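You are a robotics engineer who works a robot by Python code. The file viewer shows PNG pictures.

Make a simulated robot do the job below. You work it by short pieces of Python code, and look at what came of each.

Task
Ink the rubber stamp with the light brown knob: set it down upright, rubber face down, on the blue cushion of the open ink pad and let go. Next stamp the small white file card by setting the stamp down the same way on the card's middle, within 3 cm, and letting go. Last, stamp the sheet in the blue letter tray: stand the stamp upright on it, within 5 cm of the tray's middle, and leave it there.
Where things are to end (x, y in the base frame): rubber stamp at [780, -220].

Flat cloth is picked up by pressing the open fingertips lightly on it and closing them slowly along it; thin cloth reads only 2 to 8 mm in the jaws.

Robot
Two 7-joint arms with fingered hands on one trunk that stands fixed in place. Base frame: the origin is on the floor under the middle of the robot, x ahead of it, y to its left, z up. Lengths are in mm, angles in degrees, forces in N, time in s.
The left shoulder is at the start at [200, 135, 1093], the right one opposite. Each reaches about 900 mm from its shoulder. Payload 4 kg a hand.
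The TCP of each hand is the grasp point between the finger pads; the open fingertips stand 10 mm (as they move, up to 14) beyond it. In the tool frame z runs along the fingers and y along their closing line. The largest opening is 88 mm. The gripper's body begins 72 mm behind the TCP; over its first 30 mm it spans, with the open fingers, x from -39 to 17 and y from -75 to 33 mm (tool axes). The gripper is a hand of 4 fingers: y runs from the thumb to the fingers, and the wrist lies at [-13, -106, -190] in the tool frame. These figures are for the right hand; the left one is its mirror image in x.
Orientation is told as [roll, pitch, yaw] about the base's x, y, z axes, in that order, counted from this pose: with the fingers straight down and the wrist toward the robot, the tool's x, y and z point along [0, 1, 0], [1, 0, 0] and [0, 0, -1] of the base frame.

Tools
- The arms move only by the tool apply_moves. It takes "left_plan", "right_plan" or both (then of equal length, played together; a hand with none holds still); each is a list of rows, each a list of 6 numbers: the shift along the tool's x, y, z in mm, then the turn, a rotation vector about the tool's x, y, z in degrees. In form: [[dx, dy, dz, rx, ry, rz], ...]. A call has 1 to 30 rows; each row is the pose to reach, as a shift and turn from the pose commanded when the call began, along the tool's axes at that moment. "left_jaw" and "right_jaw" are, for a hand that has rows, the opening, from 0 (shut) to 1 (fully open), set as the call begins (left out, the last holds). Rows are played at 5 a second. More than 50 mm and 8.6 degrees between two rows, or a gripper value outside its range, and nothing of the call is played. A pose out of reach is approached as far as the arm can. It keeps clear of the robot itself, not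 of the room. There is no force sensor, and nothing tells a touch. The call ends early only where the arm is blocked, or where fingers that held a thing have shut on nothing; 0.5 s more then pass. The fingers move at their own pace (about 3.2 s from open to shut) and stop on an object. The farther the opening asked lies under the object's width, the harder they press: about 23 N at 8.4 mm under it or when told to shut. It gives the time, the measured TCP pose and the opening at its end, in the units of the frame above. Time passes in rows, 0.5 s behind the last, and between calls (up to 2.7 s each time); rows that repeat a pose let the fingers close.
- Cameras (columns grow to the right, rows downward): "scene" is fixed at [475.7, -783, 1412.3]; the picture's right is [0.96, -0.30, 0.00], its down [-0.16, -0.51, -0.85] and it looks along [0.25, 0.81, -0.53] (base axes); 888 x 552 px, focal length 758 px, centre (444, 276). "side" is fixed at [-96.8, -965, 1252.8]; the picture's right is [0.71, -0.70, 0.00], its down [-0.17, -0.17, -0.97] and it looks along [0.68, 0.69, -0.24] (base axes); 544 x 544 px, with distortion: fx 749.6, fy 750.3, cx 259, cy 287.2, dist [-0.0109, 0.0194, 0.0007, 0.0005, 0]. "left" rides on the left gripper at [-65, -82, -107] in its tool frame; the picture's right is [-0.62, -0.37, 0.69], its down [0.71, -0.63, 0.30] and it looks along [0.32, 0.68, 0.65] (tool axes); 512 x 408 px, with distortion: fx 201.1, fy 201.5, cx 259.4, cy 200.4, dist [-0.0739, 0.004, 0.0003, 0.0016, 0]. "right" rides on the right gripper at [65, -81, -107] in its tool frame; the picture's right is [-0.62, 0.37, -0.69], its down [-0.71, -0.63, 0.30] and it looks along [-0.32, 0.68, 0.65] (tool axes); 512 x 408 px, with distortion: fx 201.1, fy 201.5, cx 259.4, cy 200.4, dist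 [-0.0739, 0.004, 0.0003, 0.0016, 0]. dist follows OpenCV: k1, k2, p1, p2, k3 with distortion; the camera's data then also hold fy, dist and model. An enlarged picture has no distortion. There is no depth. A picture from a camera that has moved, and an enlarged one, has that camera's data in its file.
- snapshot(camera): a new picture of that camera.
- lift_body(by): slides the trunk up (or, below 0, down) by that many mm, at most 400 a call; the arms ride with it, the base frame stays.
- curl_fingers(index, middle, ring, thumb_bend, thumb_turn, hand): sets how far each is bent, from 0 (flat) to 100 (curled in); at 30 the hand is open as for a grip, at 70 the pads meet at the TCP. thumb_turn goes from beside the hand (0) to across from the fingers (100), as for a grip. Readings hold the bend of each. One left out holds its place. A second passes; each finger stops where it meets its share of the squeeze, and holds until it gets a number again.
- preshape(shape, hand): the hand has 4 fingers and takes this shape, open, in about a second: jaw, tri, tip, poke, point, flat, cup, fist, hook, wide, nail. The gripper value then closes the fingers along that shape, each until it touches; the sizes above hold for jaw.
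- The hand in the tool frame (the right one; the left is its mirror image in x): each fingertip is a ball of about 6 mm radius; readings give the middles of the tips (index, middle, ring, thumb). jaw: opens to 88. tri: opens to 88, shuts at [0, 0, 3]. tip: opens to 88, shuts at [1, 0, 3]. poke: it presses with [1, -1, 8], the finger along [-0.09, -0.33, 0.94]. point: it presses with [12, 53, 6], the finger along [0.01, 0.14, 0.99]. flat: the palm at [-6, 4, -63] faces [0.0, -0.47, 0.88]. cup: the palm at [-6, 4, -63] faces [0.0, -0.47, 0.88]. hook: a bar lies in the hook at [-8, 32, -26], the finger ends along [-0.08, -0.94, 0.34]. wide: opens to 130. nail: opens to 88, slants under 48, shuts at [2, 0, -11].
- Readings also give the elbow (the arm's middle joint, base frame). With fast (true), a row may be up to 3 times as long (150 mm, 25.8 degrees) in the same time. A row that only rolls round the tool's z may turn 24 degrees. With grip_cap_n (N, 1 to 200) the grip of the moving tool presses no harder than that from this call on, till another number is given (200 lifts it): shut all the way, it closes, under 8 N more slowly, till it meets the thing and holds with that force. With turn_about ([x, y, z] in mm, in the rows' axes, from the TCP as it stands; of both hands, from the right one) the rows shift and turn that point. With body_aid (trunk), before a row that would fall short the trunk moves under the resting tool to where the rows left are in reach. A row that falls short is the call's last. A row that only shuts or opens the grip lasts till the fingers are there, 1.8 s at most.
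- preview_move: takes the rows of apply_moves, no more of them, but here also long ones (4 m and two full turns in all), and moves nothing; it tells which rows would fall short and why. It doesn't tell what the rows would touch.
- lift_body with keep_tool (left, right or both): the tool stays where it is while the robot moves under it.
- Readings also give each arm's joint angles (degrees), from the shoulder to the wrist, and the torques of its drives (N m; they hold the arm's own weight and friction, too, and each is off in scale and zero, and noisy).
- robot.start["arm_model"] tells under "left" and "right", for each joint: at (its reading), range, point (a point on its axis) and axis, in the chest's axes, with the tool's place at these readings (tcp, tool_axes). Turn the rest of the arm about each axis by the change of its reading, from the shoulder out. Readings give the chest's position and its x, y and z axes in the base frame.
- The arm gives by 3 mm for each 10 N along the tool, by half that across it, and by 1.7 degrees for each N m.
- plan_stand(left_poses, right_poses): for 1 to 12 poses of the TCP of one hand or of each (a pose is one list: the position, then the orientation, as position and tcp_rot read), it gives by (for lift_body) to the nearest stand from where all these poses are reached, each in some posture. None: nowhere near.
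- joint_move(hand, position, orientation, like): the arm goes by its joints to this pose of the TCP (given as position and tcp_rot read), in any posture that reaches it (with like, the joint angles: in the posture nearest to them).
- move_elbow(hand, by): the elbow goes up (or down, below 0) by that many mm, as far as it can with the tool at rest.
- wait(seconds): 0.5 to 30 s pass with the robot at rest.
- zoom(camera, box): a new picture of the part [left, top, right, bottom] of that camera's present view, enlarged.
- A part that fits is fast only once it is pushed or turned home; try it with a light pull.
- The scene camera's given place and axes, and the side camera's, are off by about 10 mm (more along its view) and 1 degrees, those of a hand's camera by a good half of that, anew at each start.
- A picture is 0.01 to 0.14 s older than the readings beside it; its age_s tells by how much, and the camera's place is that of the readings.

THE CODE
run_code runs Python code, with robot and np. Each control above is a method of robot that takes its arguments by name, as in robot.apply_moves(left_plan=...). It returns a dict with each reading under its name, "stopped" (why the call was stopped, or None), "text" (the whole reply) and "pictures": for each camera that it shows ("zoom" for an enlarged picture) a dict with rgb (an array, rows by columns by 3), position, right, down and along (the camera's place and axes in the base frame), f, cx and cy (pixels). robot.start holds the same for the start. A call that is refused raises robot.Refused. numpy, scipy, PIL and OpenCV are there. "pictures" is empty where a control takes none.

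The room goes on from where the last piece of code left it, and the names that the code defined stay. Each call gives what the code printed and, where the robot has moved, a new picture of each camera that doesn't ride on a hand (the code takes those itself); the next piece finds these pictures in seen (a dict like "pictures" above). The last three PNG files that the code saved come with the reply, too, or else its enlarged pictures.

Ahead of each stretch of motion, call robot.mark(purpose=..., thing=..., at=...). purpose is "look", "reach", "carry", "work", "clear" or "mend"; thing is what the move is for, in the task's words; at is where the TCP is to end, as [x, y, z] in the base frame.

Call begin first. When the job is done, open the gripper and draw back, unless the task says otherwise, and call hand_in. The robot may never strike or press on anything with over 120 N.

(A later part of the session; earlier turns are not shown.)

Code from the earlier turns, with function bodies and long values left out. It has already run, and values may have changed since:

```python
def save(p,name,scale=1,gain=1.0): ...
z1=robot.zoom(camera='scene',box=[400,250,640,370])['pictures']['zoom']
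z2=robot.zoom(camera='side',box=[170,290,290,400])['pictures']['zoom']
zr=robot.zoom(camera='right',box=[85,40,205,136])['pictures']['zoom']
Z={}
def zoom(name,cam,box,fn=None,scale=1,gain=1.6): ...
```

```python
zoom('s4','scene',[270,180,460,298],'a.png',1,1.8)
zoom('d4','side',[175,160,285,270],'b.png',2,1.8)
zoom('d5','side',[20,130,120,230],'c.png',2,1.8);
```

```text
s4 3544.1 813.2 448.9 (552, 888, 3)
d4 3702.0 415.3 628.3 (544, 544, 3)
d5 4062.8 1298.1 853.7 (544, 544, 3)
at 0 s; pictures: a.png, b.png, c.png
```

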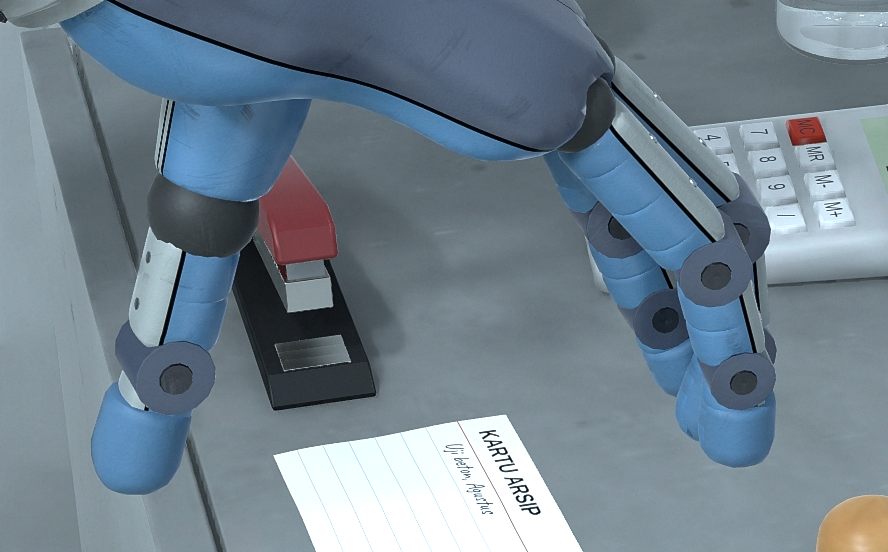

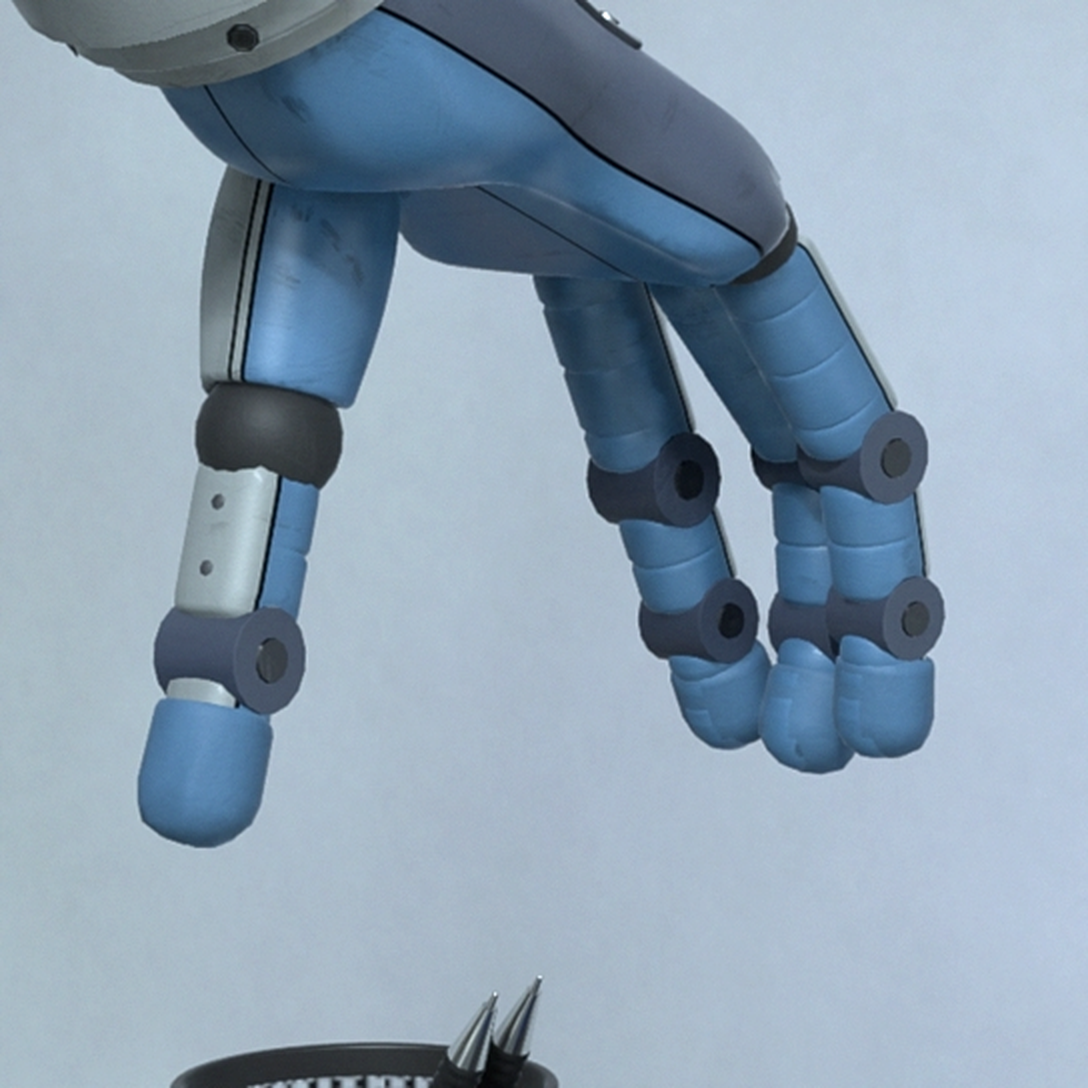

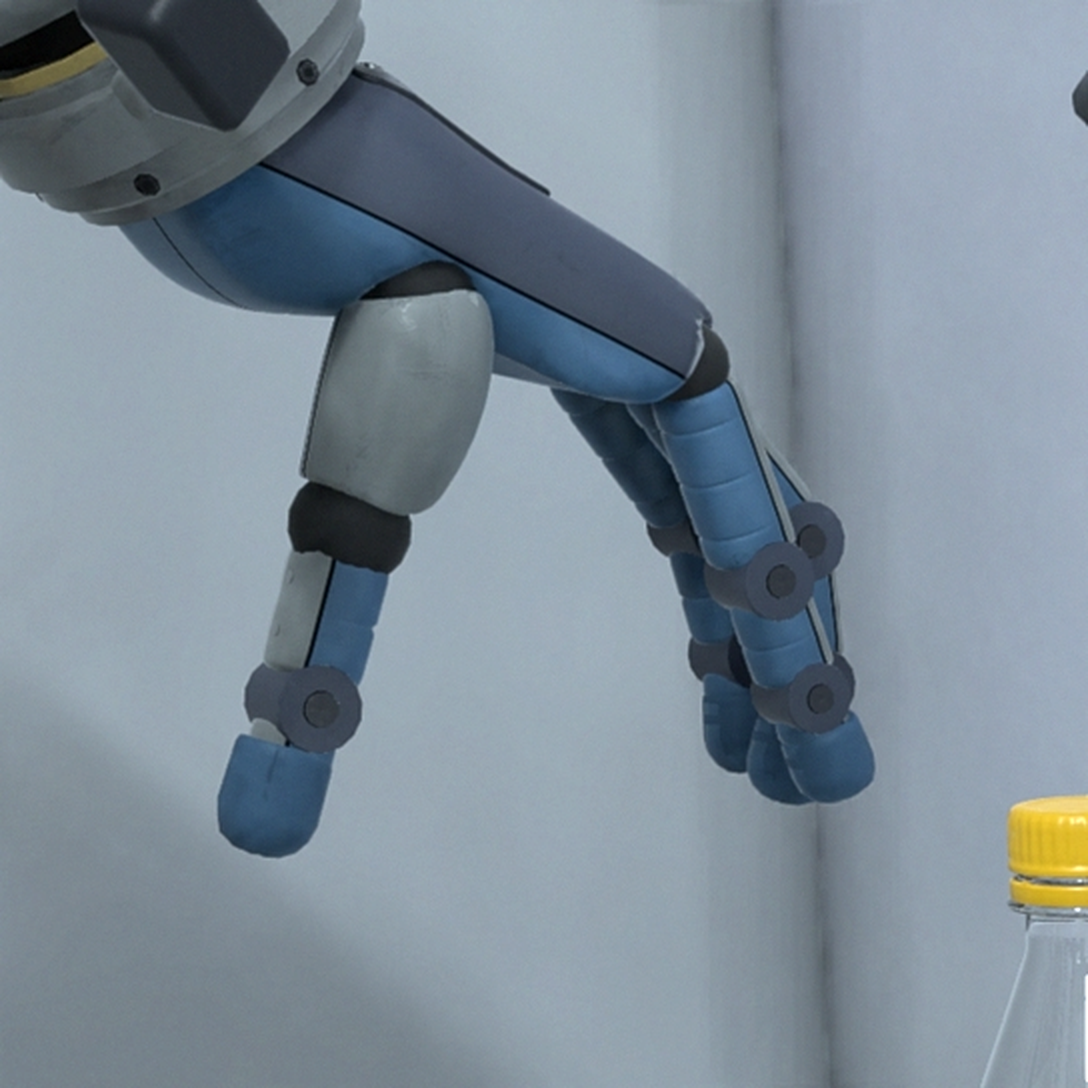

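```python
zoom('s5','scene',[260,20,420,120],'a.png',1,1.8)
zoom('r4','right',[180,160,380,320],'b.png',2,1.8)
zoom('l4','left',[150,170,360,338],'c.png',2,1.8);
```

```text
s5 4185.8 1018.1 1413.1 (552, 888, 3)
r4 490.2 202.0 101.6 (410, 512, 3)
l4 461.2 268.4 72.5 (410, 512, 3)
at 0 s; pictures: a.png, b.png, c.png
```

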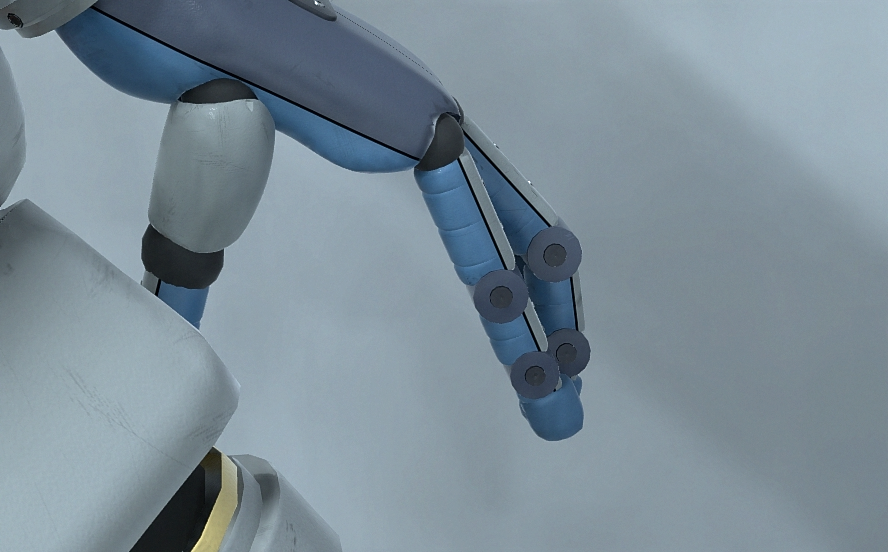

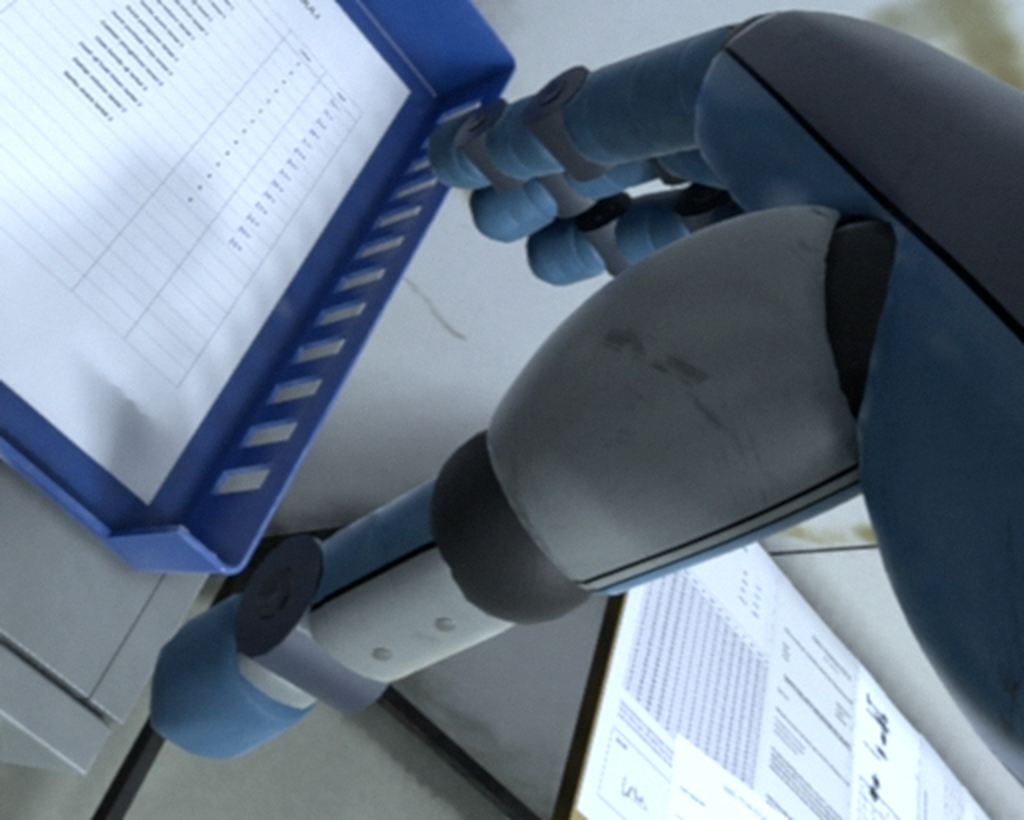

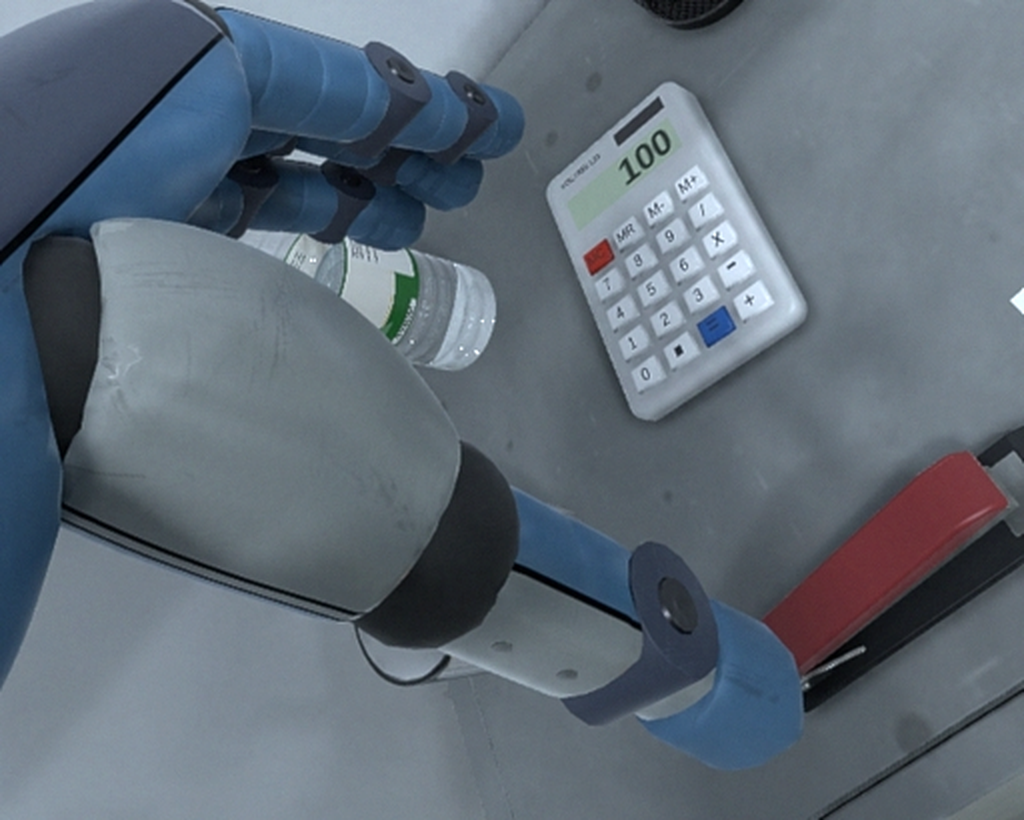

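```python
from scipy.spatial.transform import Rotation as Rot
from scipy.optimize import least_squares
np.set_printoptions(precision=1,suppress=True,linewidth=150)
R0=np.array([[0,1,0],[1,0,0],[0,0,-1.]]).T
def Rtool(rpy): return Rot.from_euler('xyz',rpy,degrees=True).as_matrix()@R0
cams=['scene','side','left','right']
def camRT(p,corr):
    R=np.stack([p['right'],p['down'],p['along']],1)
    c=corr[p['cam']]
    return R@Rot.from_rotvec(np.radians(c[3:])).as_matrix(), np.array(p['position'])+R@c[:3]
def proj(p,X,corr):
    R,t=camRT(p,corr); q=(np.asarray(X)-t)@R
    return (np.stack([q[...,0]/q[...,2]*p['f']+p['cx'],q[...,1]/q[...,2]*p['f']+p['cy']],-1))*p['scale']
def ray(p,uv,corr):
    R,t=camRT(p,corr); u=np.array(uv)/p['scale']
    d=R@np.array([(u[0]-p['cx'])/p['f'],(u[1]-p['cy'])/p['f'],1]); return t,d/np.linalg.norm(d)
def tri(o,corr):
    A=np.zeros((3,3));b=np.zeros(3)
    for n,uv in o.items():
        t,d=ray(Z[n],uv,corr); M=np.eye(3)-np.outer(d,d);A+=M;b+=M@t
    return np.linalg.solve(A,b)
def onz(n,uv,z,corr):
    t,d=ray(Z[n],uv,corr); return t+d*(z-t[2])/d[2]
obs={
'cardFL':{'l2':(66,473),'s2':(434,130.5),'d2':(473,431.5),'r2':(123,138)},
'cardFR':{'l2':(515,66),'s2':(572.5,379.5),'d2':(950,591),'r2':(648,591)},
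'cardNR':{'l2':(925,289),'s2':(274,438),'d2':(579,710),'r2':(316,678)},
'cardNL':{'l2':(345,741),'s2':(160,179),'d2':(104,537)},
'padA':{'s1':(491,196),'r1':(580,309),'l1':(115,538)},
'padB':{'s1':(426,274),'r1':(580,471),'l1':(352,466)},
'padC':{'r1':(908,606),'l1':(364,170)},
'padD':{'s1':(739,265),'r1':(896,464),'l1':(142,266)},
'shNL':{'s3':(155,457),'d3':(114,584),'r3':(217,414)},
'shFL':{'s3':(1105,263),'d3':(586,419),'r3':(589,154),'s1':(857,433)},
'shFR':{'r3':(783,385),'l3':(574,15)},
'seal':{'s3':(291,517),'d3':(225,589),'r3':(334,431),'d1':(284,450)},
'labL_top':{'r1':(234,549),'l1':(682,651),'s2':(778,408)},
'labL_bot':{'r1':(227,571),'l1':(688,671),'s2':(779,436)},
'labR_top':{'r1':(398,726),'l1':(912,463)},
'labR_bot':{'r1':(391,747),'l1':(914,486)},
'trayFL':{'s3':(1172,55),'d3':(594,279),'r3':(636,67),'l3':(87,402)},
'trayNL':{'s3':(61,250),'d3':(38,440),'r3':(153,332)},
'trayFR':{'s3':(1714,620),'d3':(1054,390),'r3':(865,362)},
'trayNR':{'s3':(335,947),'d3':(510,606),'r3':(643,768)},
'knob':{'s1':(211,231),'d1':(161,175),'r1':(414,503),'l1':(704,394)},
'calcEq':{'d2':(465,156),'l4':(716,326)},
'calcMC':{'d2':(681,35),'l4':(598,257),'s4':(804,129)},
'calc7':{'d2':(603,51),'l4':(609,285),'s4':(757,133)},
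}
sig={'knob':3,'trayFL':3,'trayNL':3,'trayFR':3,'trayNR':3,'padB':2,'padC':2,'padA':1.5,'padD':1.5}
st=robot.start
tipsR=np.array([[4.7,49.3,2],[-8.5,49.5,3],[-23.4,50,0],[0.2,-50,1]])
tipsL=tipsR*[-1,1,1]
TR=np.array(st['right_position'])+tipsR@Rtool(st['right_tcp_rot']).T
TL=np.array(st['left_position'])+tipsL@Rtool(st['left_tcp_rot']).T
known=[(TR[3],{'s4':(136,450),'d4':(200,790),'r4':(215,690)}),
(TR[2],{'s4':(737,432),'d4':(885,712),'r4':(560,254)}),
(TR[1],{'d4':(808,725),'r4':(502,211)}),
(TR[0],{'d4':(725,703),'r4':(462,156)}),
(TL[3],{'d5':(270,808),'l4':(738,700)}),
(TL[0],{'d5':(830,762),'s5':(556,415),'l4':(492,124)}),
(TL[1],{'l4':(452,180)}),
(TL[2],{'l4':(393,221)})]
zero={c:np.zeros(6) for c in cams}
for X,o in known:
    print([ (n,uv,proj(Z[n],X,zero)) for n,uv in o.items()])
def bundle(obs,known,extra=None,ks=1.2):
    names=list(obs); X0=np.array([tri(obs[n],zero) for n in names])
    def unpack(x): return {c:x[6*i:6*i+6] for i,c in enumerate(cams)}, dict(zip(names,x[24:].reshape(-1,3)))
    def res(x):
        corr,P=unpack(x); r=[]
        for c in cams:
            s=np.array([7,7,12,.7,.7,.7]) if c in('scene','side') else np.array([4,4,6,.4,.4,.4])
            r+=list(corr[c]/s)
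        for n in names:
            for k,uv in obs[n].items():
                p=Z[k]; d=np.linalg.norm(P[n]-p['position'])
                s=np.hypot(1.2,0.25*p['f']*p['scale']/d)*sig.get(n,1)
                r+=list((proj(p,P[n],corr)-uv)/s)
        for X,o in known:
            for k,uv in o.items():
                p=Z[k]; d=np.linalg.norm(X-p['position'])
                r+=list((proj(p,X,corr)-uv)/(ks*p['f']*p['scale']/d))
        zs=np.array([P[n][2] for n in names if n.startswith('card')]); r+=list((zs-zs.mean())/0.5)
        zs=np.array([P[n][2] for n in names if n.startswith('sh') or n=='seal']); r+=list((zs-zs.mean())/0.7)
        return np.array(r)
    s=least_squares(res,np.r_[np.zeros(24),X0.ravel()],loss='soft_l1',f_scale=2)
    corr,P=unpack(s.x)
    cov=np.linalg.inv(s.jac.T@s.jac); sd=np.sqrt(np.diag(cov))[24:].reshape(-1,3)
    print('cost',s.cost,len(s.fun),len(s.x))
    for c in cams: print(c,np.round(corr[c],2).tolist())
    for i,n in enumerate(names): print(n,P[n],sd[i],'raw',X0[i],{k:np.round(proj(Z[k],P[n],corr)-uv,1).tolist() for k,uv in obs[n].items()})
    for X,o in known: print({k:np.round((proj(Z[k],X,corr)-uv)/(Z[k]['f']*Z[k]['scale'])*np.linalg.norm(X-Z[k]['position']),1).tolist() for k,uv in o.items()})
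    return corr,P
corr,P=bundle(obs,known)
```

```text
[('s4', (136, 450), array([112. , 434.7])), ('d4', (200, 790), array([268.5, 782.2])), ('r4', (215, 690), array([194.6, 725.5]))]
[('s4', (737, 432), array([697., 410.])), ('d4', (885, 712), array([941.5, 707.8])), ('r4', (560, 254), array([550.4, 274.3]))]
[('d4', (808, 725), array([861.8, 717. ])), ('r4', (502, 211), array([491.9, 225.5]))]
[('d4', (725, 703), array([793.9, 698.8])), ('r4', (462, 156), array([453.1, 173.7]))]
[('d5', (270, 808), array([340. , 803.2])), ('l4', (738, 700), array([718.4, 623.4]))]
[('d5', (830, 762), array([889.6, 758.9])), ('s5', (556, 415), array([516.5, 393.6])), ('l4', (492, 124), array([481.6, 109.9]))]
[('l4', (452, 180), array([445.5, 158.7]))]
[('l4', (393, 221), array([390.9, 204.6]))]
cost 16.573226597818856 214 96
scene [-5.96, 0.75, 7.79, 0.43, -0.05, -0.58]
side [4.34, -2.48, 3.84, -0.09, 0.21, 0.15]
left [-1.73, -4.75, 5.82, -0.26, -0.08, -0.72]
right [-0.7, 2.48, -4.69, -0.04, -0.48, -0.08]
cardFL [664.4 186.  821.6] [1.1 0.9 1.2] raw [665.6 188.7 816. ] {'l2': [0.0, 0.8], 's2': [0.3, -0.2], 'd2': [0.0, 0.0], 'r2': [0.2, 0.2]}
cardFR [671.1  59.3 821.5] [1.1 0.7 1.1] raw [670.8  59.2 817.8] {'l2': [0.2, 0.0], 's2': [0.4, 0.4], 'd2': [0.7, 0.1], 'r2': [-0.5, -0.3]}
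cardNR [595.5  55.4 821.3] [0.9 0.7 1.1] raw [594.8  56.2 817.1] {'l2': [0.1, -0.1], 's2': [0.0, 0.5], 'd2': [-0.2, -0.5], 'r2': [-0.0, -0.2]}
cardNL [588.7 182.1 821.3] [1.  0.9 1.2] raw [585.9 186.  815.7] {'l2': [0.0, 0.3], 's2': [-0.2, -0.1], 'd2': [0.5, -0.2]}
padA [856.9  51.1 835.1] [1.6 0.9 1.4] raw [862.9  47.5 827.7] {'s1': [-0.8, -0.0], 'r1': [0.6, 0.3], 'l1': [-0.4, 0.2]}
padB [812.3   8.  835.3] [1.5 0.9 1.4] raw [817.3   4.  828.3] {'s1': [-3.8, 0.4], 'r1': [1.8, 0.9], 'l1': [-1.7, 0.0]}
padC [882.5 -61.7 835.5] [2.  1.  1.7] raw [878.8 -65.6 837.1] {'r1': [-0.7, 0.5], 'l1': [-0.5, -0.5]}
padD [926.2 -19.2 835.6] [1.8 0.9 1.4] raw [931.5 -24.7 829.3] {'s1': [0.4, 0.5], 'r1': [-0.8, -0.5], 'l1': [0.1, -0.5]}
shNL [ 629.8 -116.8  826.2] [0.9 0.8 1.1] raw [ 632.4 -115.6  822. ] {'s3': [-0.2, 0.0], 'd3': [-0.5, 0.7], 'r3': [0.7, -0.5]}
shFL [ 925.5 -110.7  825.9] [1.8 1.2 1.3] raw [ 930.2 -112.5  821.2] {'s3': [0.1, -0.2], 'd3': [0.8, -0.0], 'r3': [-0.5, 0.3], 's1': [-0.4, -0.2]}
shFR [ 929.  -320.4  826.1] [2.1 1.7 1.4] raw [ 914.2 -316.6  835.3] {'r3': [0.3, 0.2], 'l3': [0.1, 0.2]}
seal [ 659.  -150.2  825.7] [1.  0.8 1.1] raw [ 659.8 -147.6  822.4] {'s3': [-0.1, -0.0], 'd3': [-0.2, -0.4], 'r3': [0.4, 0.1], 'd1': [-0.1, 0.1]}
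labL_top [711.   14.4 835.3] [1.1 0.7 1.1] raw [714.   11.4 828.9] {'r1': [-1.0, 0.2], 'l1': [0.2, -0.3], 's2': [1.4, -0.2]}
labL_bot [710.8  14.6 826.9] [1.1 0.7 1.1] raw [713.9  11.7 820.3] {'r1': [0.1, -0.0], 'l1': [-0.3, -0.2], 's2': [-0.5, 0.3]}
labR_top [708.  -34.9 835.6] [1.1 0.7 1.2] raw [706.4 -37.6 835.1] {'r1': [-0.4, 0.3], 'l1': [-0.2, -0.3]}
labR_bot [708.1 -35.2 826.7] [1.1 0.7 1.2] raw [706.5 -37.9 826.1] {'r1': [0.5, -0.4], 'l1': [0.3, 0.4]}
trayFL [947.6 -94.  885.5] [2.  1.3 1.6] raw [945.  -98.  884.3] {'s3': [-0.4, 1.3], 'd3': [-1.5, 1.0], 'r3': [2.3, -1.0], 'l3': [-1.0, -0.6]}
trayNL [611.3 -94.1 885.3] [1.3 1.5 1.7] raw [614.3 -91.8 880.9] {'s3': [2.6, -1.9], 'd3': [-1.0, 0.4], 'r3': [-0.9, 2.4]}
trayFR [ 948.6 -341.6  885.4] [2.7 2.1 2.2] raw [ 950.7 -343.1  884. ] {'s3': [0.2, -0.2], 'd3': [-0.9, 1.1], 'r3': [1.6, -0.3]}
trayNR [ 611.1 -343.2  885.6] [1.3 1.4 1.5] raw [ 613.2 -343.1  882.7] {'s3': [-0.5, 0.6], 'd3': [0.1, -0.5], 'r3': [0.0, -0.7]}
knob [724.1 -11.6 882.2] [1.2 0.8 1.2] raw [723.  -13.5 879.9] {'s1': [-1.0, 0.9], 'd1': [0.1, -0.1], 'r1': [1.4, -1.2], 'l1': [0.5, 0.8]}
calcEq [731.3 286.1 837.7] [1.5 1.4 1.4] raw [722.2 287.2 839. ] {'d2': [-0.1, 0.0], 'l4': [-0.0, -0.1]}
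calcMC [804.2 319.5 841. ] [1.8 1.7 1.5] raw [806.6 326.2 833.3] {'d2': [-0.1, 0.0], 'l4': [0.1, 0.0], 's4': [0.1, -0.1]}
calc7 [787.4 322.  840.5] [1.7 1.6 1.5] raw [789.7 329.1 832.6] {'d2': [-0.5, 0.1], 'l4': [0.0, -0.5], 's4': [0.3, -0.0]}
{'s4': [0.8, -0.0], 'd4': [0.6, -0.0], 'r4': [0.2, -1.1]}
{'s4': [-0.7, -0.2], 'd4': [-0.4, 0.1], 'r4': [-0.3, 1.1]}
{'d4': [-0.8, -0.4], 'r4': [-0.1, 0.1]}
{'d4': [1.3, 0.1], 'r4': [0.3, 0.8]}
{'d5': [0.2, 0.2], 'l4': [-0.1, -1.8]}
{'d5': [-0.8, 0.1], 's5': [-1.0, -1.0], 'l4': [-0.3, 1.0]}
{'l4': [0.1, -0.3]}
{'l4': [0.5, 0.7]}
at 0 s; pictures: none, as the robot has not moved
```

```python
from PIL import ImageDraw
# stamp profile from the side camera
ax=np.array([724.1,-11.4])
def prof(n,uL,uR,v):
    out=[]
    for u in (uL,uR):
        t,d=ray(Z[n],(u,v),corr); s=((ax-t[:2])@d[:2])/(d[:2]@d[:2]); out.append(t+s*d)
    return (out[0]+out[1])/2, np.linalg.norm(out[0]-out[1])
p=zoom('d6','side',[165,295,255,385],'a.png',2,1.8)
im=p['rgb'].astype(int); m=(im[...,0]-im[...,2])>14
for v in range(100,290,8):
    xs=np.where(m[v,170:320])[0]+170
    if len(xs)>3: 
        c,w=prof('d6',2*xs.min(),2*(xs.max()+1),2*v+1); print(v,c,round(w,1))
print('base top corners',[tri(o,corr) for o in [{'r1':(220,524),'l1':(658,661),'s1':(150,297)},{'r1':(412,737),'l1':(930,434)}]])
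for n,uv in [('l1',(552,606)),('r1',(514,702)),('l1',(815,388))]: print(onz(n,uv,837,corr))
print('pad rim',tri({'s1':(484,183),'r1':(567,287),'l1':(95,547)},corr),tri({'s1':(409,272),'r1':(571,479),'l1':(365,470)},corr),tri({'r1':(922,616),'l1':(380,146)},corr))
print('table back edge',onz('s1',(700,58),821,corr),onz('s1',(860,232),821,corr))
print('pen cup',onz('s1',(485,40),823,corr),onz('s1',(485,93),821,corr))
padc=np.mean([P[k] for k in('padA','padB','padC','padD')],0); cardc=np.mean([P[k] for k in P if k.startswith('card')],0)
trayc=np.mean([P[k] for k in P if k.startswith('tray')],0)
print(padc,cardc,trayc)
print(robot.plan_stand(right_poses=[[724,-11,884,0,0,15],[869,-5,898,0,0,60],[869,-5,940,0,0,60],[630,121,884,0,0,21],[780,-220,889,0,0,19],[780,-220,990,0,0,19]])['text'])
```

```text
d6 4527.0 568.1 -46.8 (544, 544, 3)
116 [724.3 -11.6 898.9] 2.0
124 [724.2 -11.6 896.6] 12.9
132 [724.3 -11.7 894.2] 21.8
140 [724.2 -11.7 891.8] 26.4
148 [724.1 -11.6 889.4] 28.4
156 [723.9 -11.5 887. ] 29.8
164 [723.9 -11.5 884.6] 30.4
172 [724.  -11.5 882.2] 30.7
180 [723.9 -11.5 879.8] 30.7
188 [723.9 -11.5 877.4] 29.6
196 [723.9 -11.4 875. ] 27.9
204 [724.  -11.5 872.6] 25.9
212 [723.9 -11.4 870.2] 24.2
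220 [724.  -11.5 867.8] 22.2
228 [724.  -11.4 865.4] 20.5
236 [724.  -11.4 862.9] 18.2
244 [724.1 -11.4 860.5] 16.1
252 [724.  -11.4 858.1] 14.4
260 [724.  -11.4 855.7] 13.9
268 [722.8 -10.3 853.3] 10.7
276 [719.6  -7.6 851. ] 3.2
base top corners [array([712. ,  19.1, 837.4]), array([707.9, -39.4, 838.2])]
[739.8  18.1 837. ]
[737.3 -40.9 837. ]
[734.8 -42.1 837. ]
pad rim [856.6  56.5 837.8] [806.8   7.6 836.7] [881.7 -67.3 838.1]
table back edge [994.  148.1 821. ] [992.9   8.1 821. ]
pen cup [910.6 184.5 823. ] [894.9 146.  821. ]
[869.4  -5.5 835.4] [629.9 120.7 821.5] [ 779.6 -218.2  885.5]
by: 0.0
at 0 s; pictures: scene, side, a.png
```

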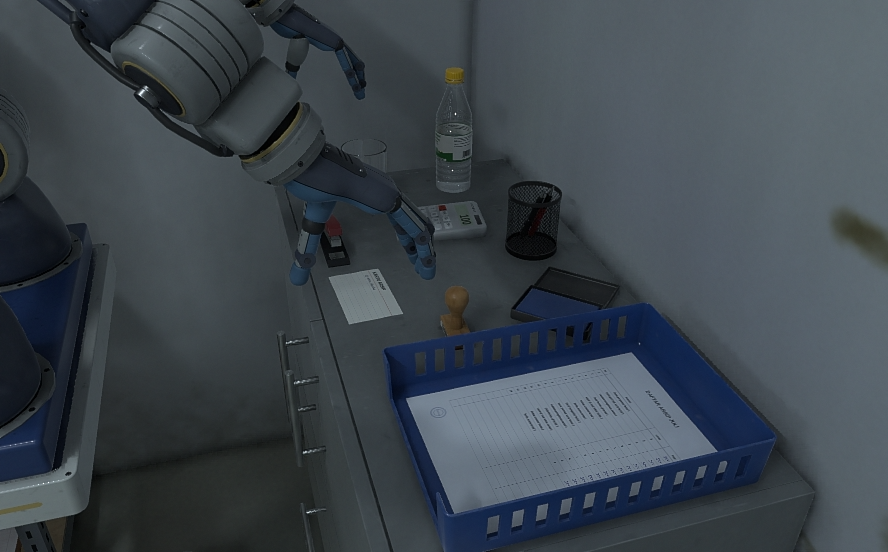

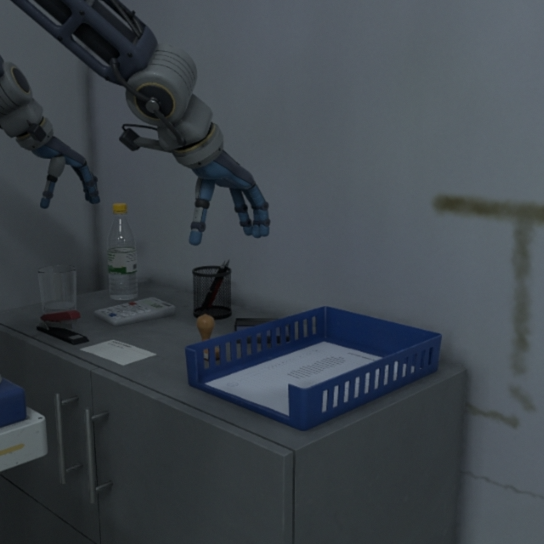

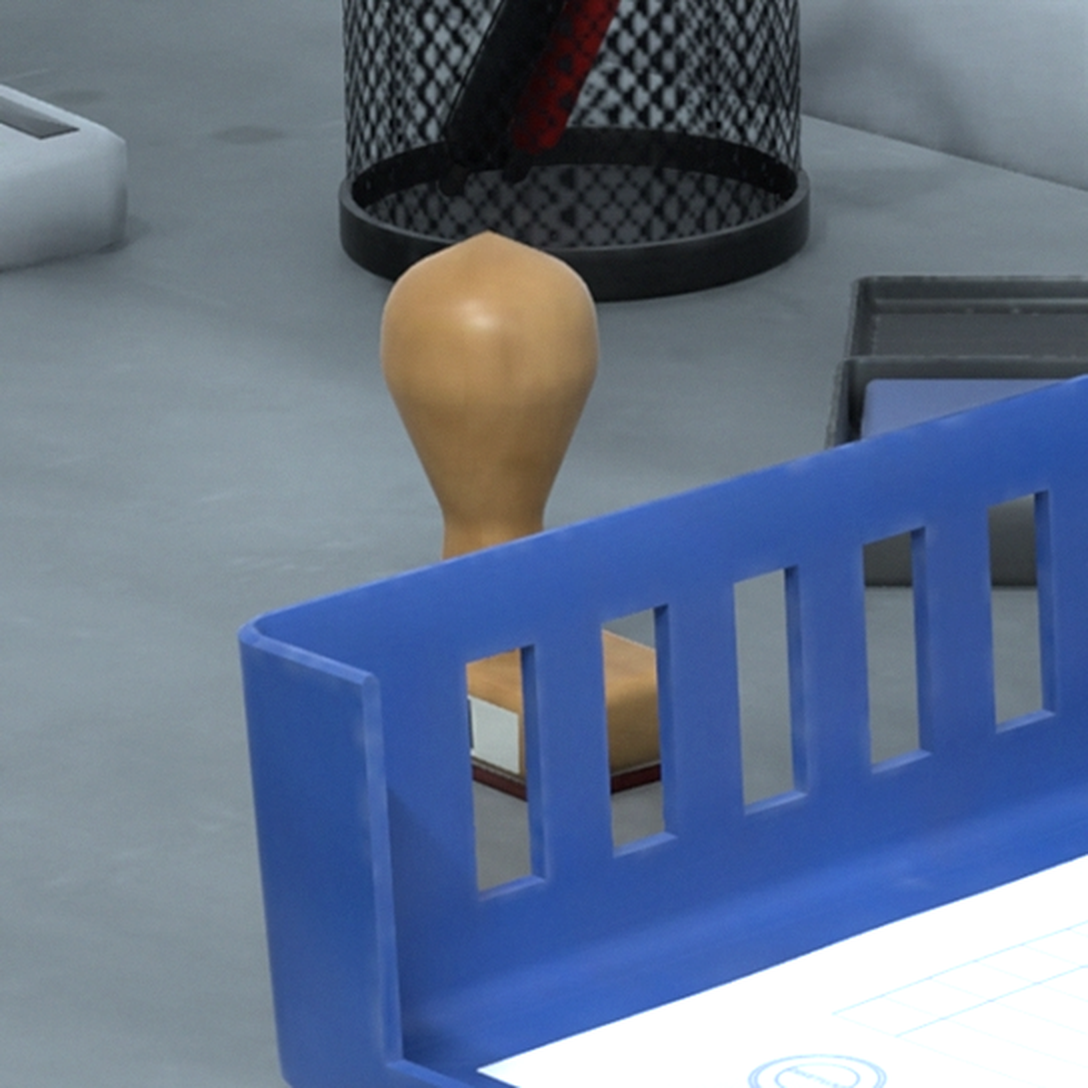

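```python
cmd={'p':np.array(st['right_position'],float),'R':Rtool(st['right_tcp_rot'])}
def bez(C,t):
    C=[np.array(c,float) for c in C]
    while len(C)>1: C=[(1-t)*a+t*b for a,b in zip(C[:-1],C[1:])]
    return C[0]
def path(ctrl,rpy,n,rot_span=(0,1),ease=True):
    C=[cmd['p']]+list(ctrl); ts=np.linspace(0,1,400); pts=np.array([bez(C,t) for t in ts])
    L=np.r_[0,np.cumsum(np.linalg.norm(np.diff(pts,axis=0),axis=1))]
    rv=Rot.from_matrix(cmd['R'].T@Rtool(rpy)).as_rotvec() if rpy is not None else np.zeros(3)
    out=[]
    for i in range(1,n+1):
        u=i/n; s=(0.5-0.5*np.cos(np.pi*u))*0.8+0.2*u if ease else u
        p=np.array([np.interp(s*L[-1],L,pts[:,k]) for k in range(3)])
        w=np.clip((u-rot_span[0])/(rot_span[1]-rot_span[0]),0,1); w=(0.5-0.5*np.cos(np.pi*w))*0.6+0.4*w
        out.append((p,cmd['R']@Rot.from_rotvec(rv*w).as_matrix()))
    return out
def rows(poses):
    return [list(map(float,np.r_[cmd['R'].T@(p-cmd['p']),np.degrees(Rot.from_matrix(cmd['R'].T@R).as_rotvec())])) for p,R in poses]
def show(r):
    print('stopped',r['stopped'],'t',r.get('clock'))
    for k in ['right_position','right_tcp_rot','right_finger_gap','right_bend','right_fingertips','right_joint angles','right_joint torques','left_position']: print(' ',k,r.get(k))
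def go(poses,**kw):
    global last
    r=robot.apply_moves(right_plan=rows(poses),**kw); cmd['p'],cmd['R']=poses[-1]; last=r; show(r); print('  cmd',cmd['p']); return r
def hold(n=1): return [(cmd['p'],cmd['R'])]*n
knob=np.array([724.0,-11.5,882.0]); yaw0=15
robot.mark(purpose='reach',thing='rubber stamp',at=[723.5,-9.6,883])
r=robot.preshape(shape='tri',hand='right'); show(r)
tp=np.array(r['right_fingertips']); offx=(tp[0,0]+tp[1,0])/2; print('offx',offx)
g=knob-Rtool([0,0,yaw0])@np.array([offx,0,0])
ps=path([[g[0]-20,g[1]-30,1040],[g[0],g[1],1000],[g[0],g[1],925]],[0,0,yaw0],12,(0,0.85))
print(robot.preview_move(right_plan=rows(ps))['text'])
r=go(ps,right_jaw=0.72)
print(r['pictures'].keys())
zoom('r5','right',[170,150,350,294],'a.png',2,1.8)
zoom('s6','scene',[370,220,560,338],'b.png',1,1.8)
zoom('d7','side',[150,250,270,370],'c.png',2,1.8);
```

```text
stopped None t 0.9
  right_position [564.6, -240.7, 1086.3]
  right_tcp_rot [0.0, 0.1, 0.0]
  right_finger_gap 86.5
  right_bend [31.0, 30.0, 92.0, 30.0, 97.0]
  right_fingertips [[6.7, 48.8, 2.0], [-7.6, 50.1, 2.6], [-21.5, -5.9, -40.8], [0.6, -49.9, 0.9]]
  right_joint angles [8.7, -3.6, -15.5, 133.6, 41.8, 20.4, -60.2]
  right_joint torques [-0.06, -5.59, 0.08, -4.83, 0.2, -0.25, -0.01]
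  left_position [603.5, 207.9, 1086.8]
offx -0.44999999999999973
every row is in reach
right fingertips at the last pose, as now bent (base frame): [[768.0, 8.0, 924.0], [773.0, -5.0, 923.0], [722.0, -33.0, 967.0], [674.0, -24.0, 925.0]]
stopped None t 4.4
  right_position [722.1, -11.1, 924.1]
  right_tcp_rot [0.1, -0.2, 14.9]
  right_finger_gap 64.7
  right_bend [41.0, 41.0, 95.0, 41.0, 99.0]
  right_fingertips [[7.5, 37.9, 3.8], [-6.9, 36.6, 2.8], [-21.0, -5.2, -46.9], [-0.3, -38.6, 2.3]]
  right_joint angles [0.5, 35.2, 14.9, 114.7, 37.6, -8.1, -45.0]
  right_joint torques [0.25, -14.04, 1.38, -3.58, -0.05, -0.46, 0.04]
  left_position [603.4, 207.8, 1086.9]
  cmd [723.9 -11.1 925. ]
dict_keys([])
r5 553.6 254.9 142.5 (410, 512, 3)
s6 3544.1 345.9 262.0 (552, 888, 3)
d7 3397.7 494.1 168.5 (544, 544, 3)
at 4 s; pictures: scene, side, a.png, b.png, c.png
```

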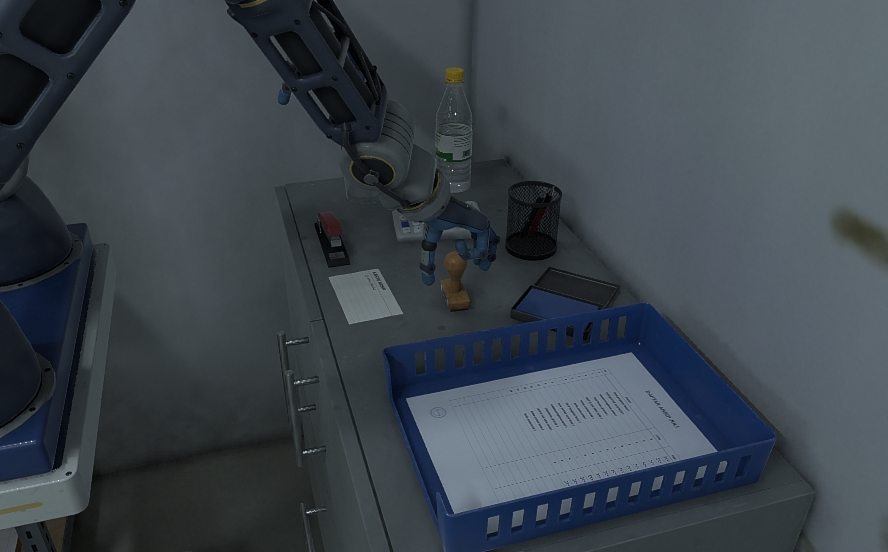

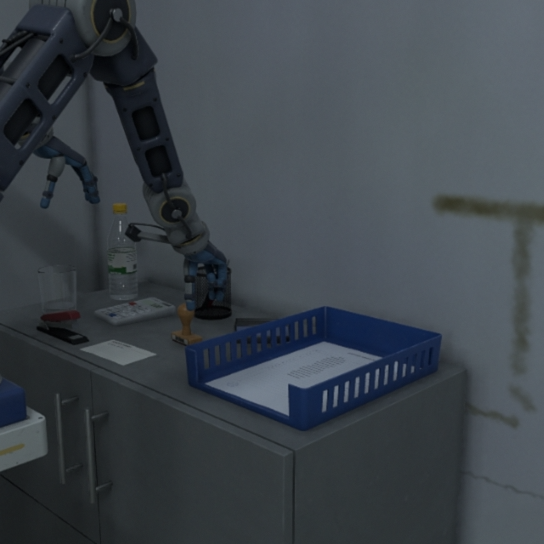

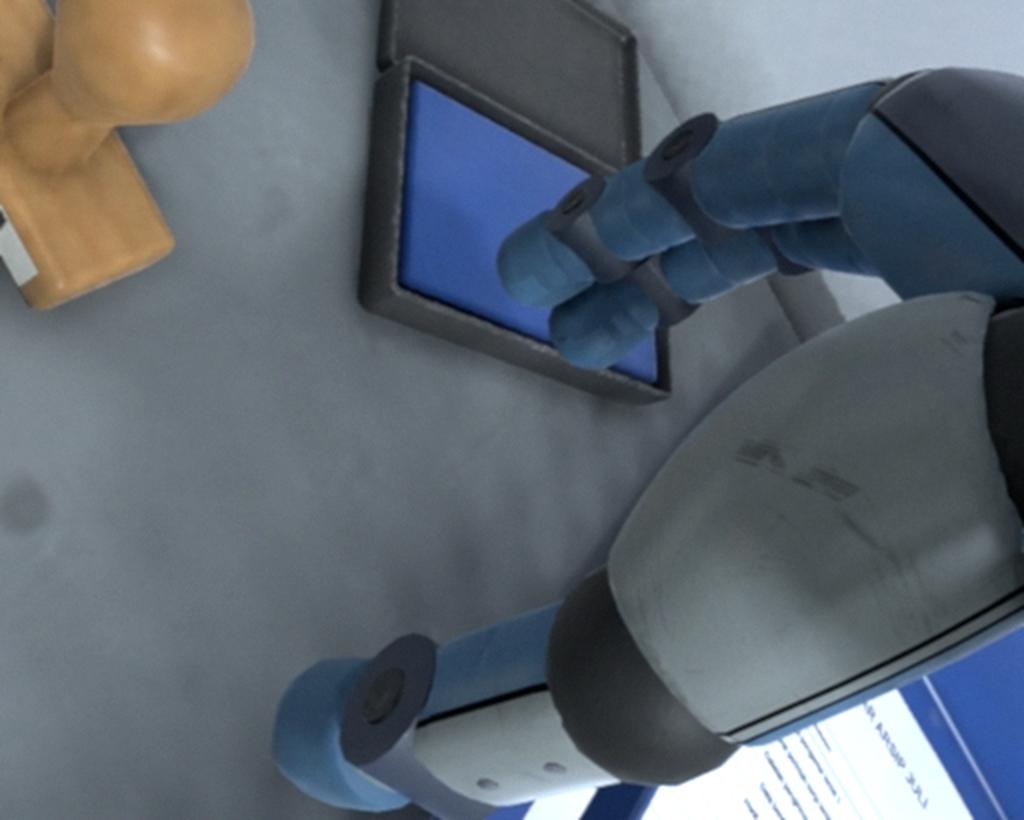

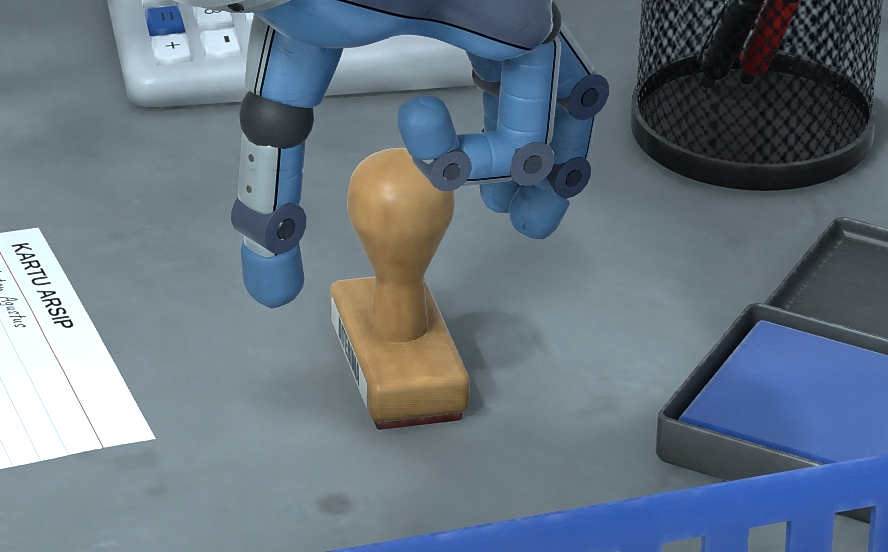

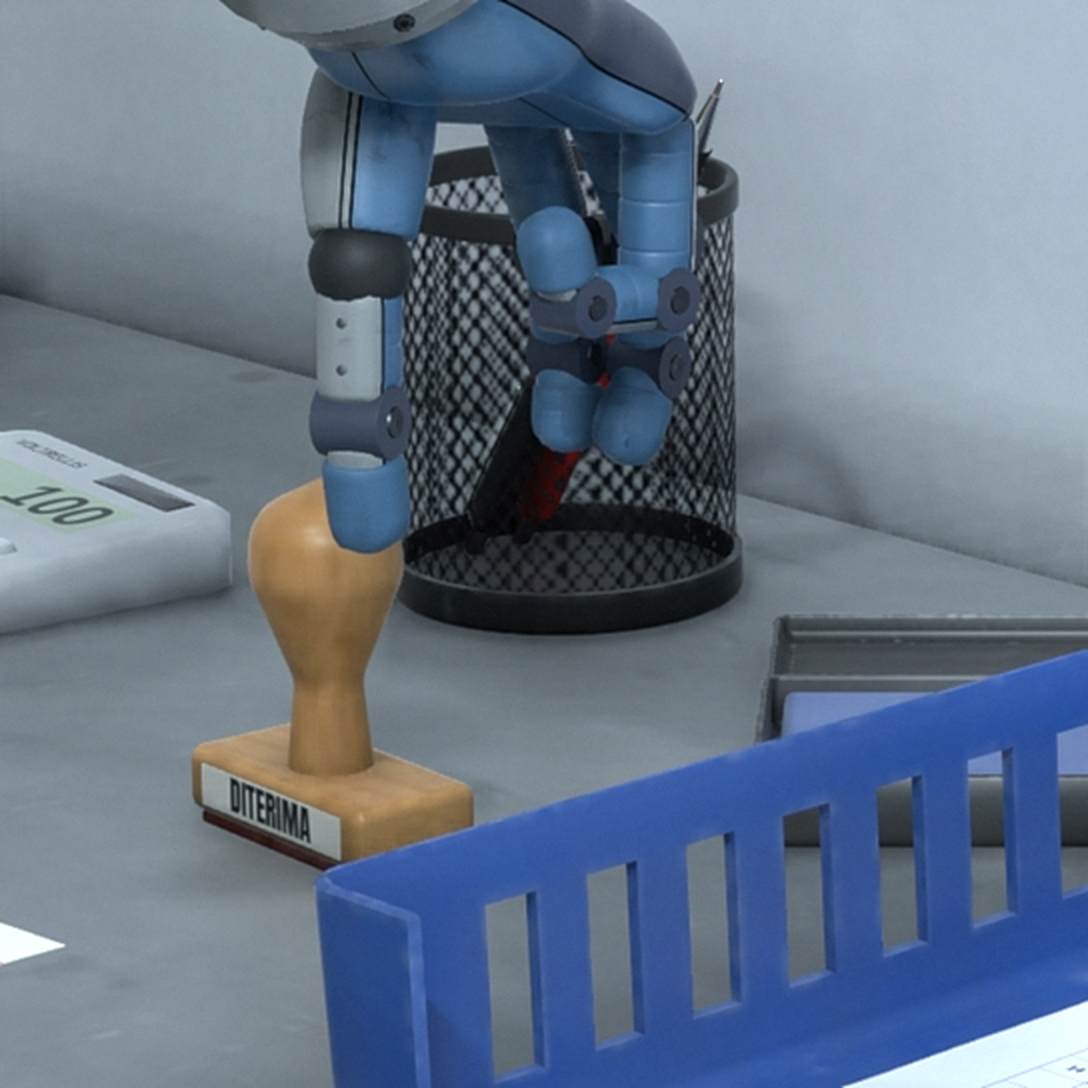

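```python
k2=tri({'s6':(401,200),'d7':(326,562)},corr); print('knob',k2)
print('label',tri({'s6':(331,297),'d7':(202,765)},corr),tri({'s6':(366,383),'d7':(341,822),'r5':(38,272)},corr),tri({'s6':(367,408),'d7':(341,862),'r5':(19,286)},corr))
print('padA',tri({'s6':(759,320),'r5':(413,80)},corr),P['padA'],'padB',tri({'s6':(679,419),'r5':(399,284)},corr),P['padB'])
print('card',onz('s6',(156,439),821.5,corr),P['cardFR'])
Rm=Rtool(last['right_tcp_rot']); T=np.array(last['right_position'])+np.array(last['right_fingertips'])@Rm.T
print(T); print('thumb',tri({'s6':(273,278),'d7':(367,512)},corr),'mid',tri({'s6':(535,214),'d7':(630,428)},corr))
zoom('r6','right',[120,90,270,210],'a.png',2,1.6)
zoom('l5','left',[300,100,470,236],'b.png',2,1.8)
zoom('s7','scene',[370,220,560,338],'c.png',1,1.8);
```

```text
knob [750.   73.8 881.2]
label [736.2  98.5 835.5] [733.   50.9 834.7] [733.  51. 826.]
padA [857.4  52.9 833.6] [856.9  51.1 835.1] padB [814.    9.4 833.4] [812.3   8.  835.3]
card [671.1  59.3 821.5] [671.1  59.3 821.5]
[[756.8   5.9 920.4]
 [759.3  -8.3 921.4]
 [722.3 -32.9 970.9]
 [684.9 -21.3 921.7]]
thumb [684.2 -20.4 922.2] mid [760.9  -7.9 921.9]
r6 642.3 477.5 377.2 (410, 512, 3)
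l5 527.0 -106.7 301.4 (410, 512, 3)
s7 3544.1 345.9 262.0 (552, 888, 3)
at 4 s; pictures: a.png, b.png, c.png
```

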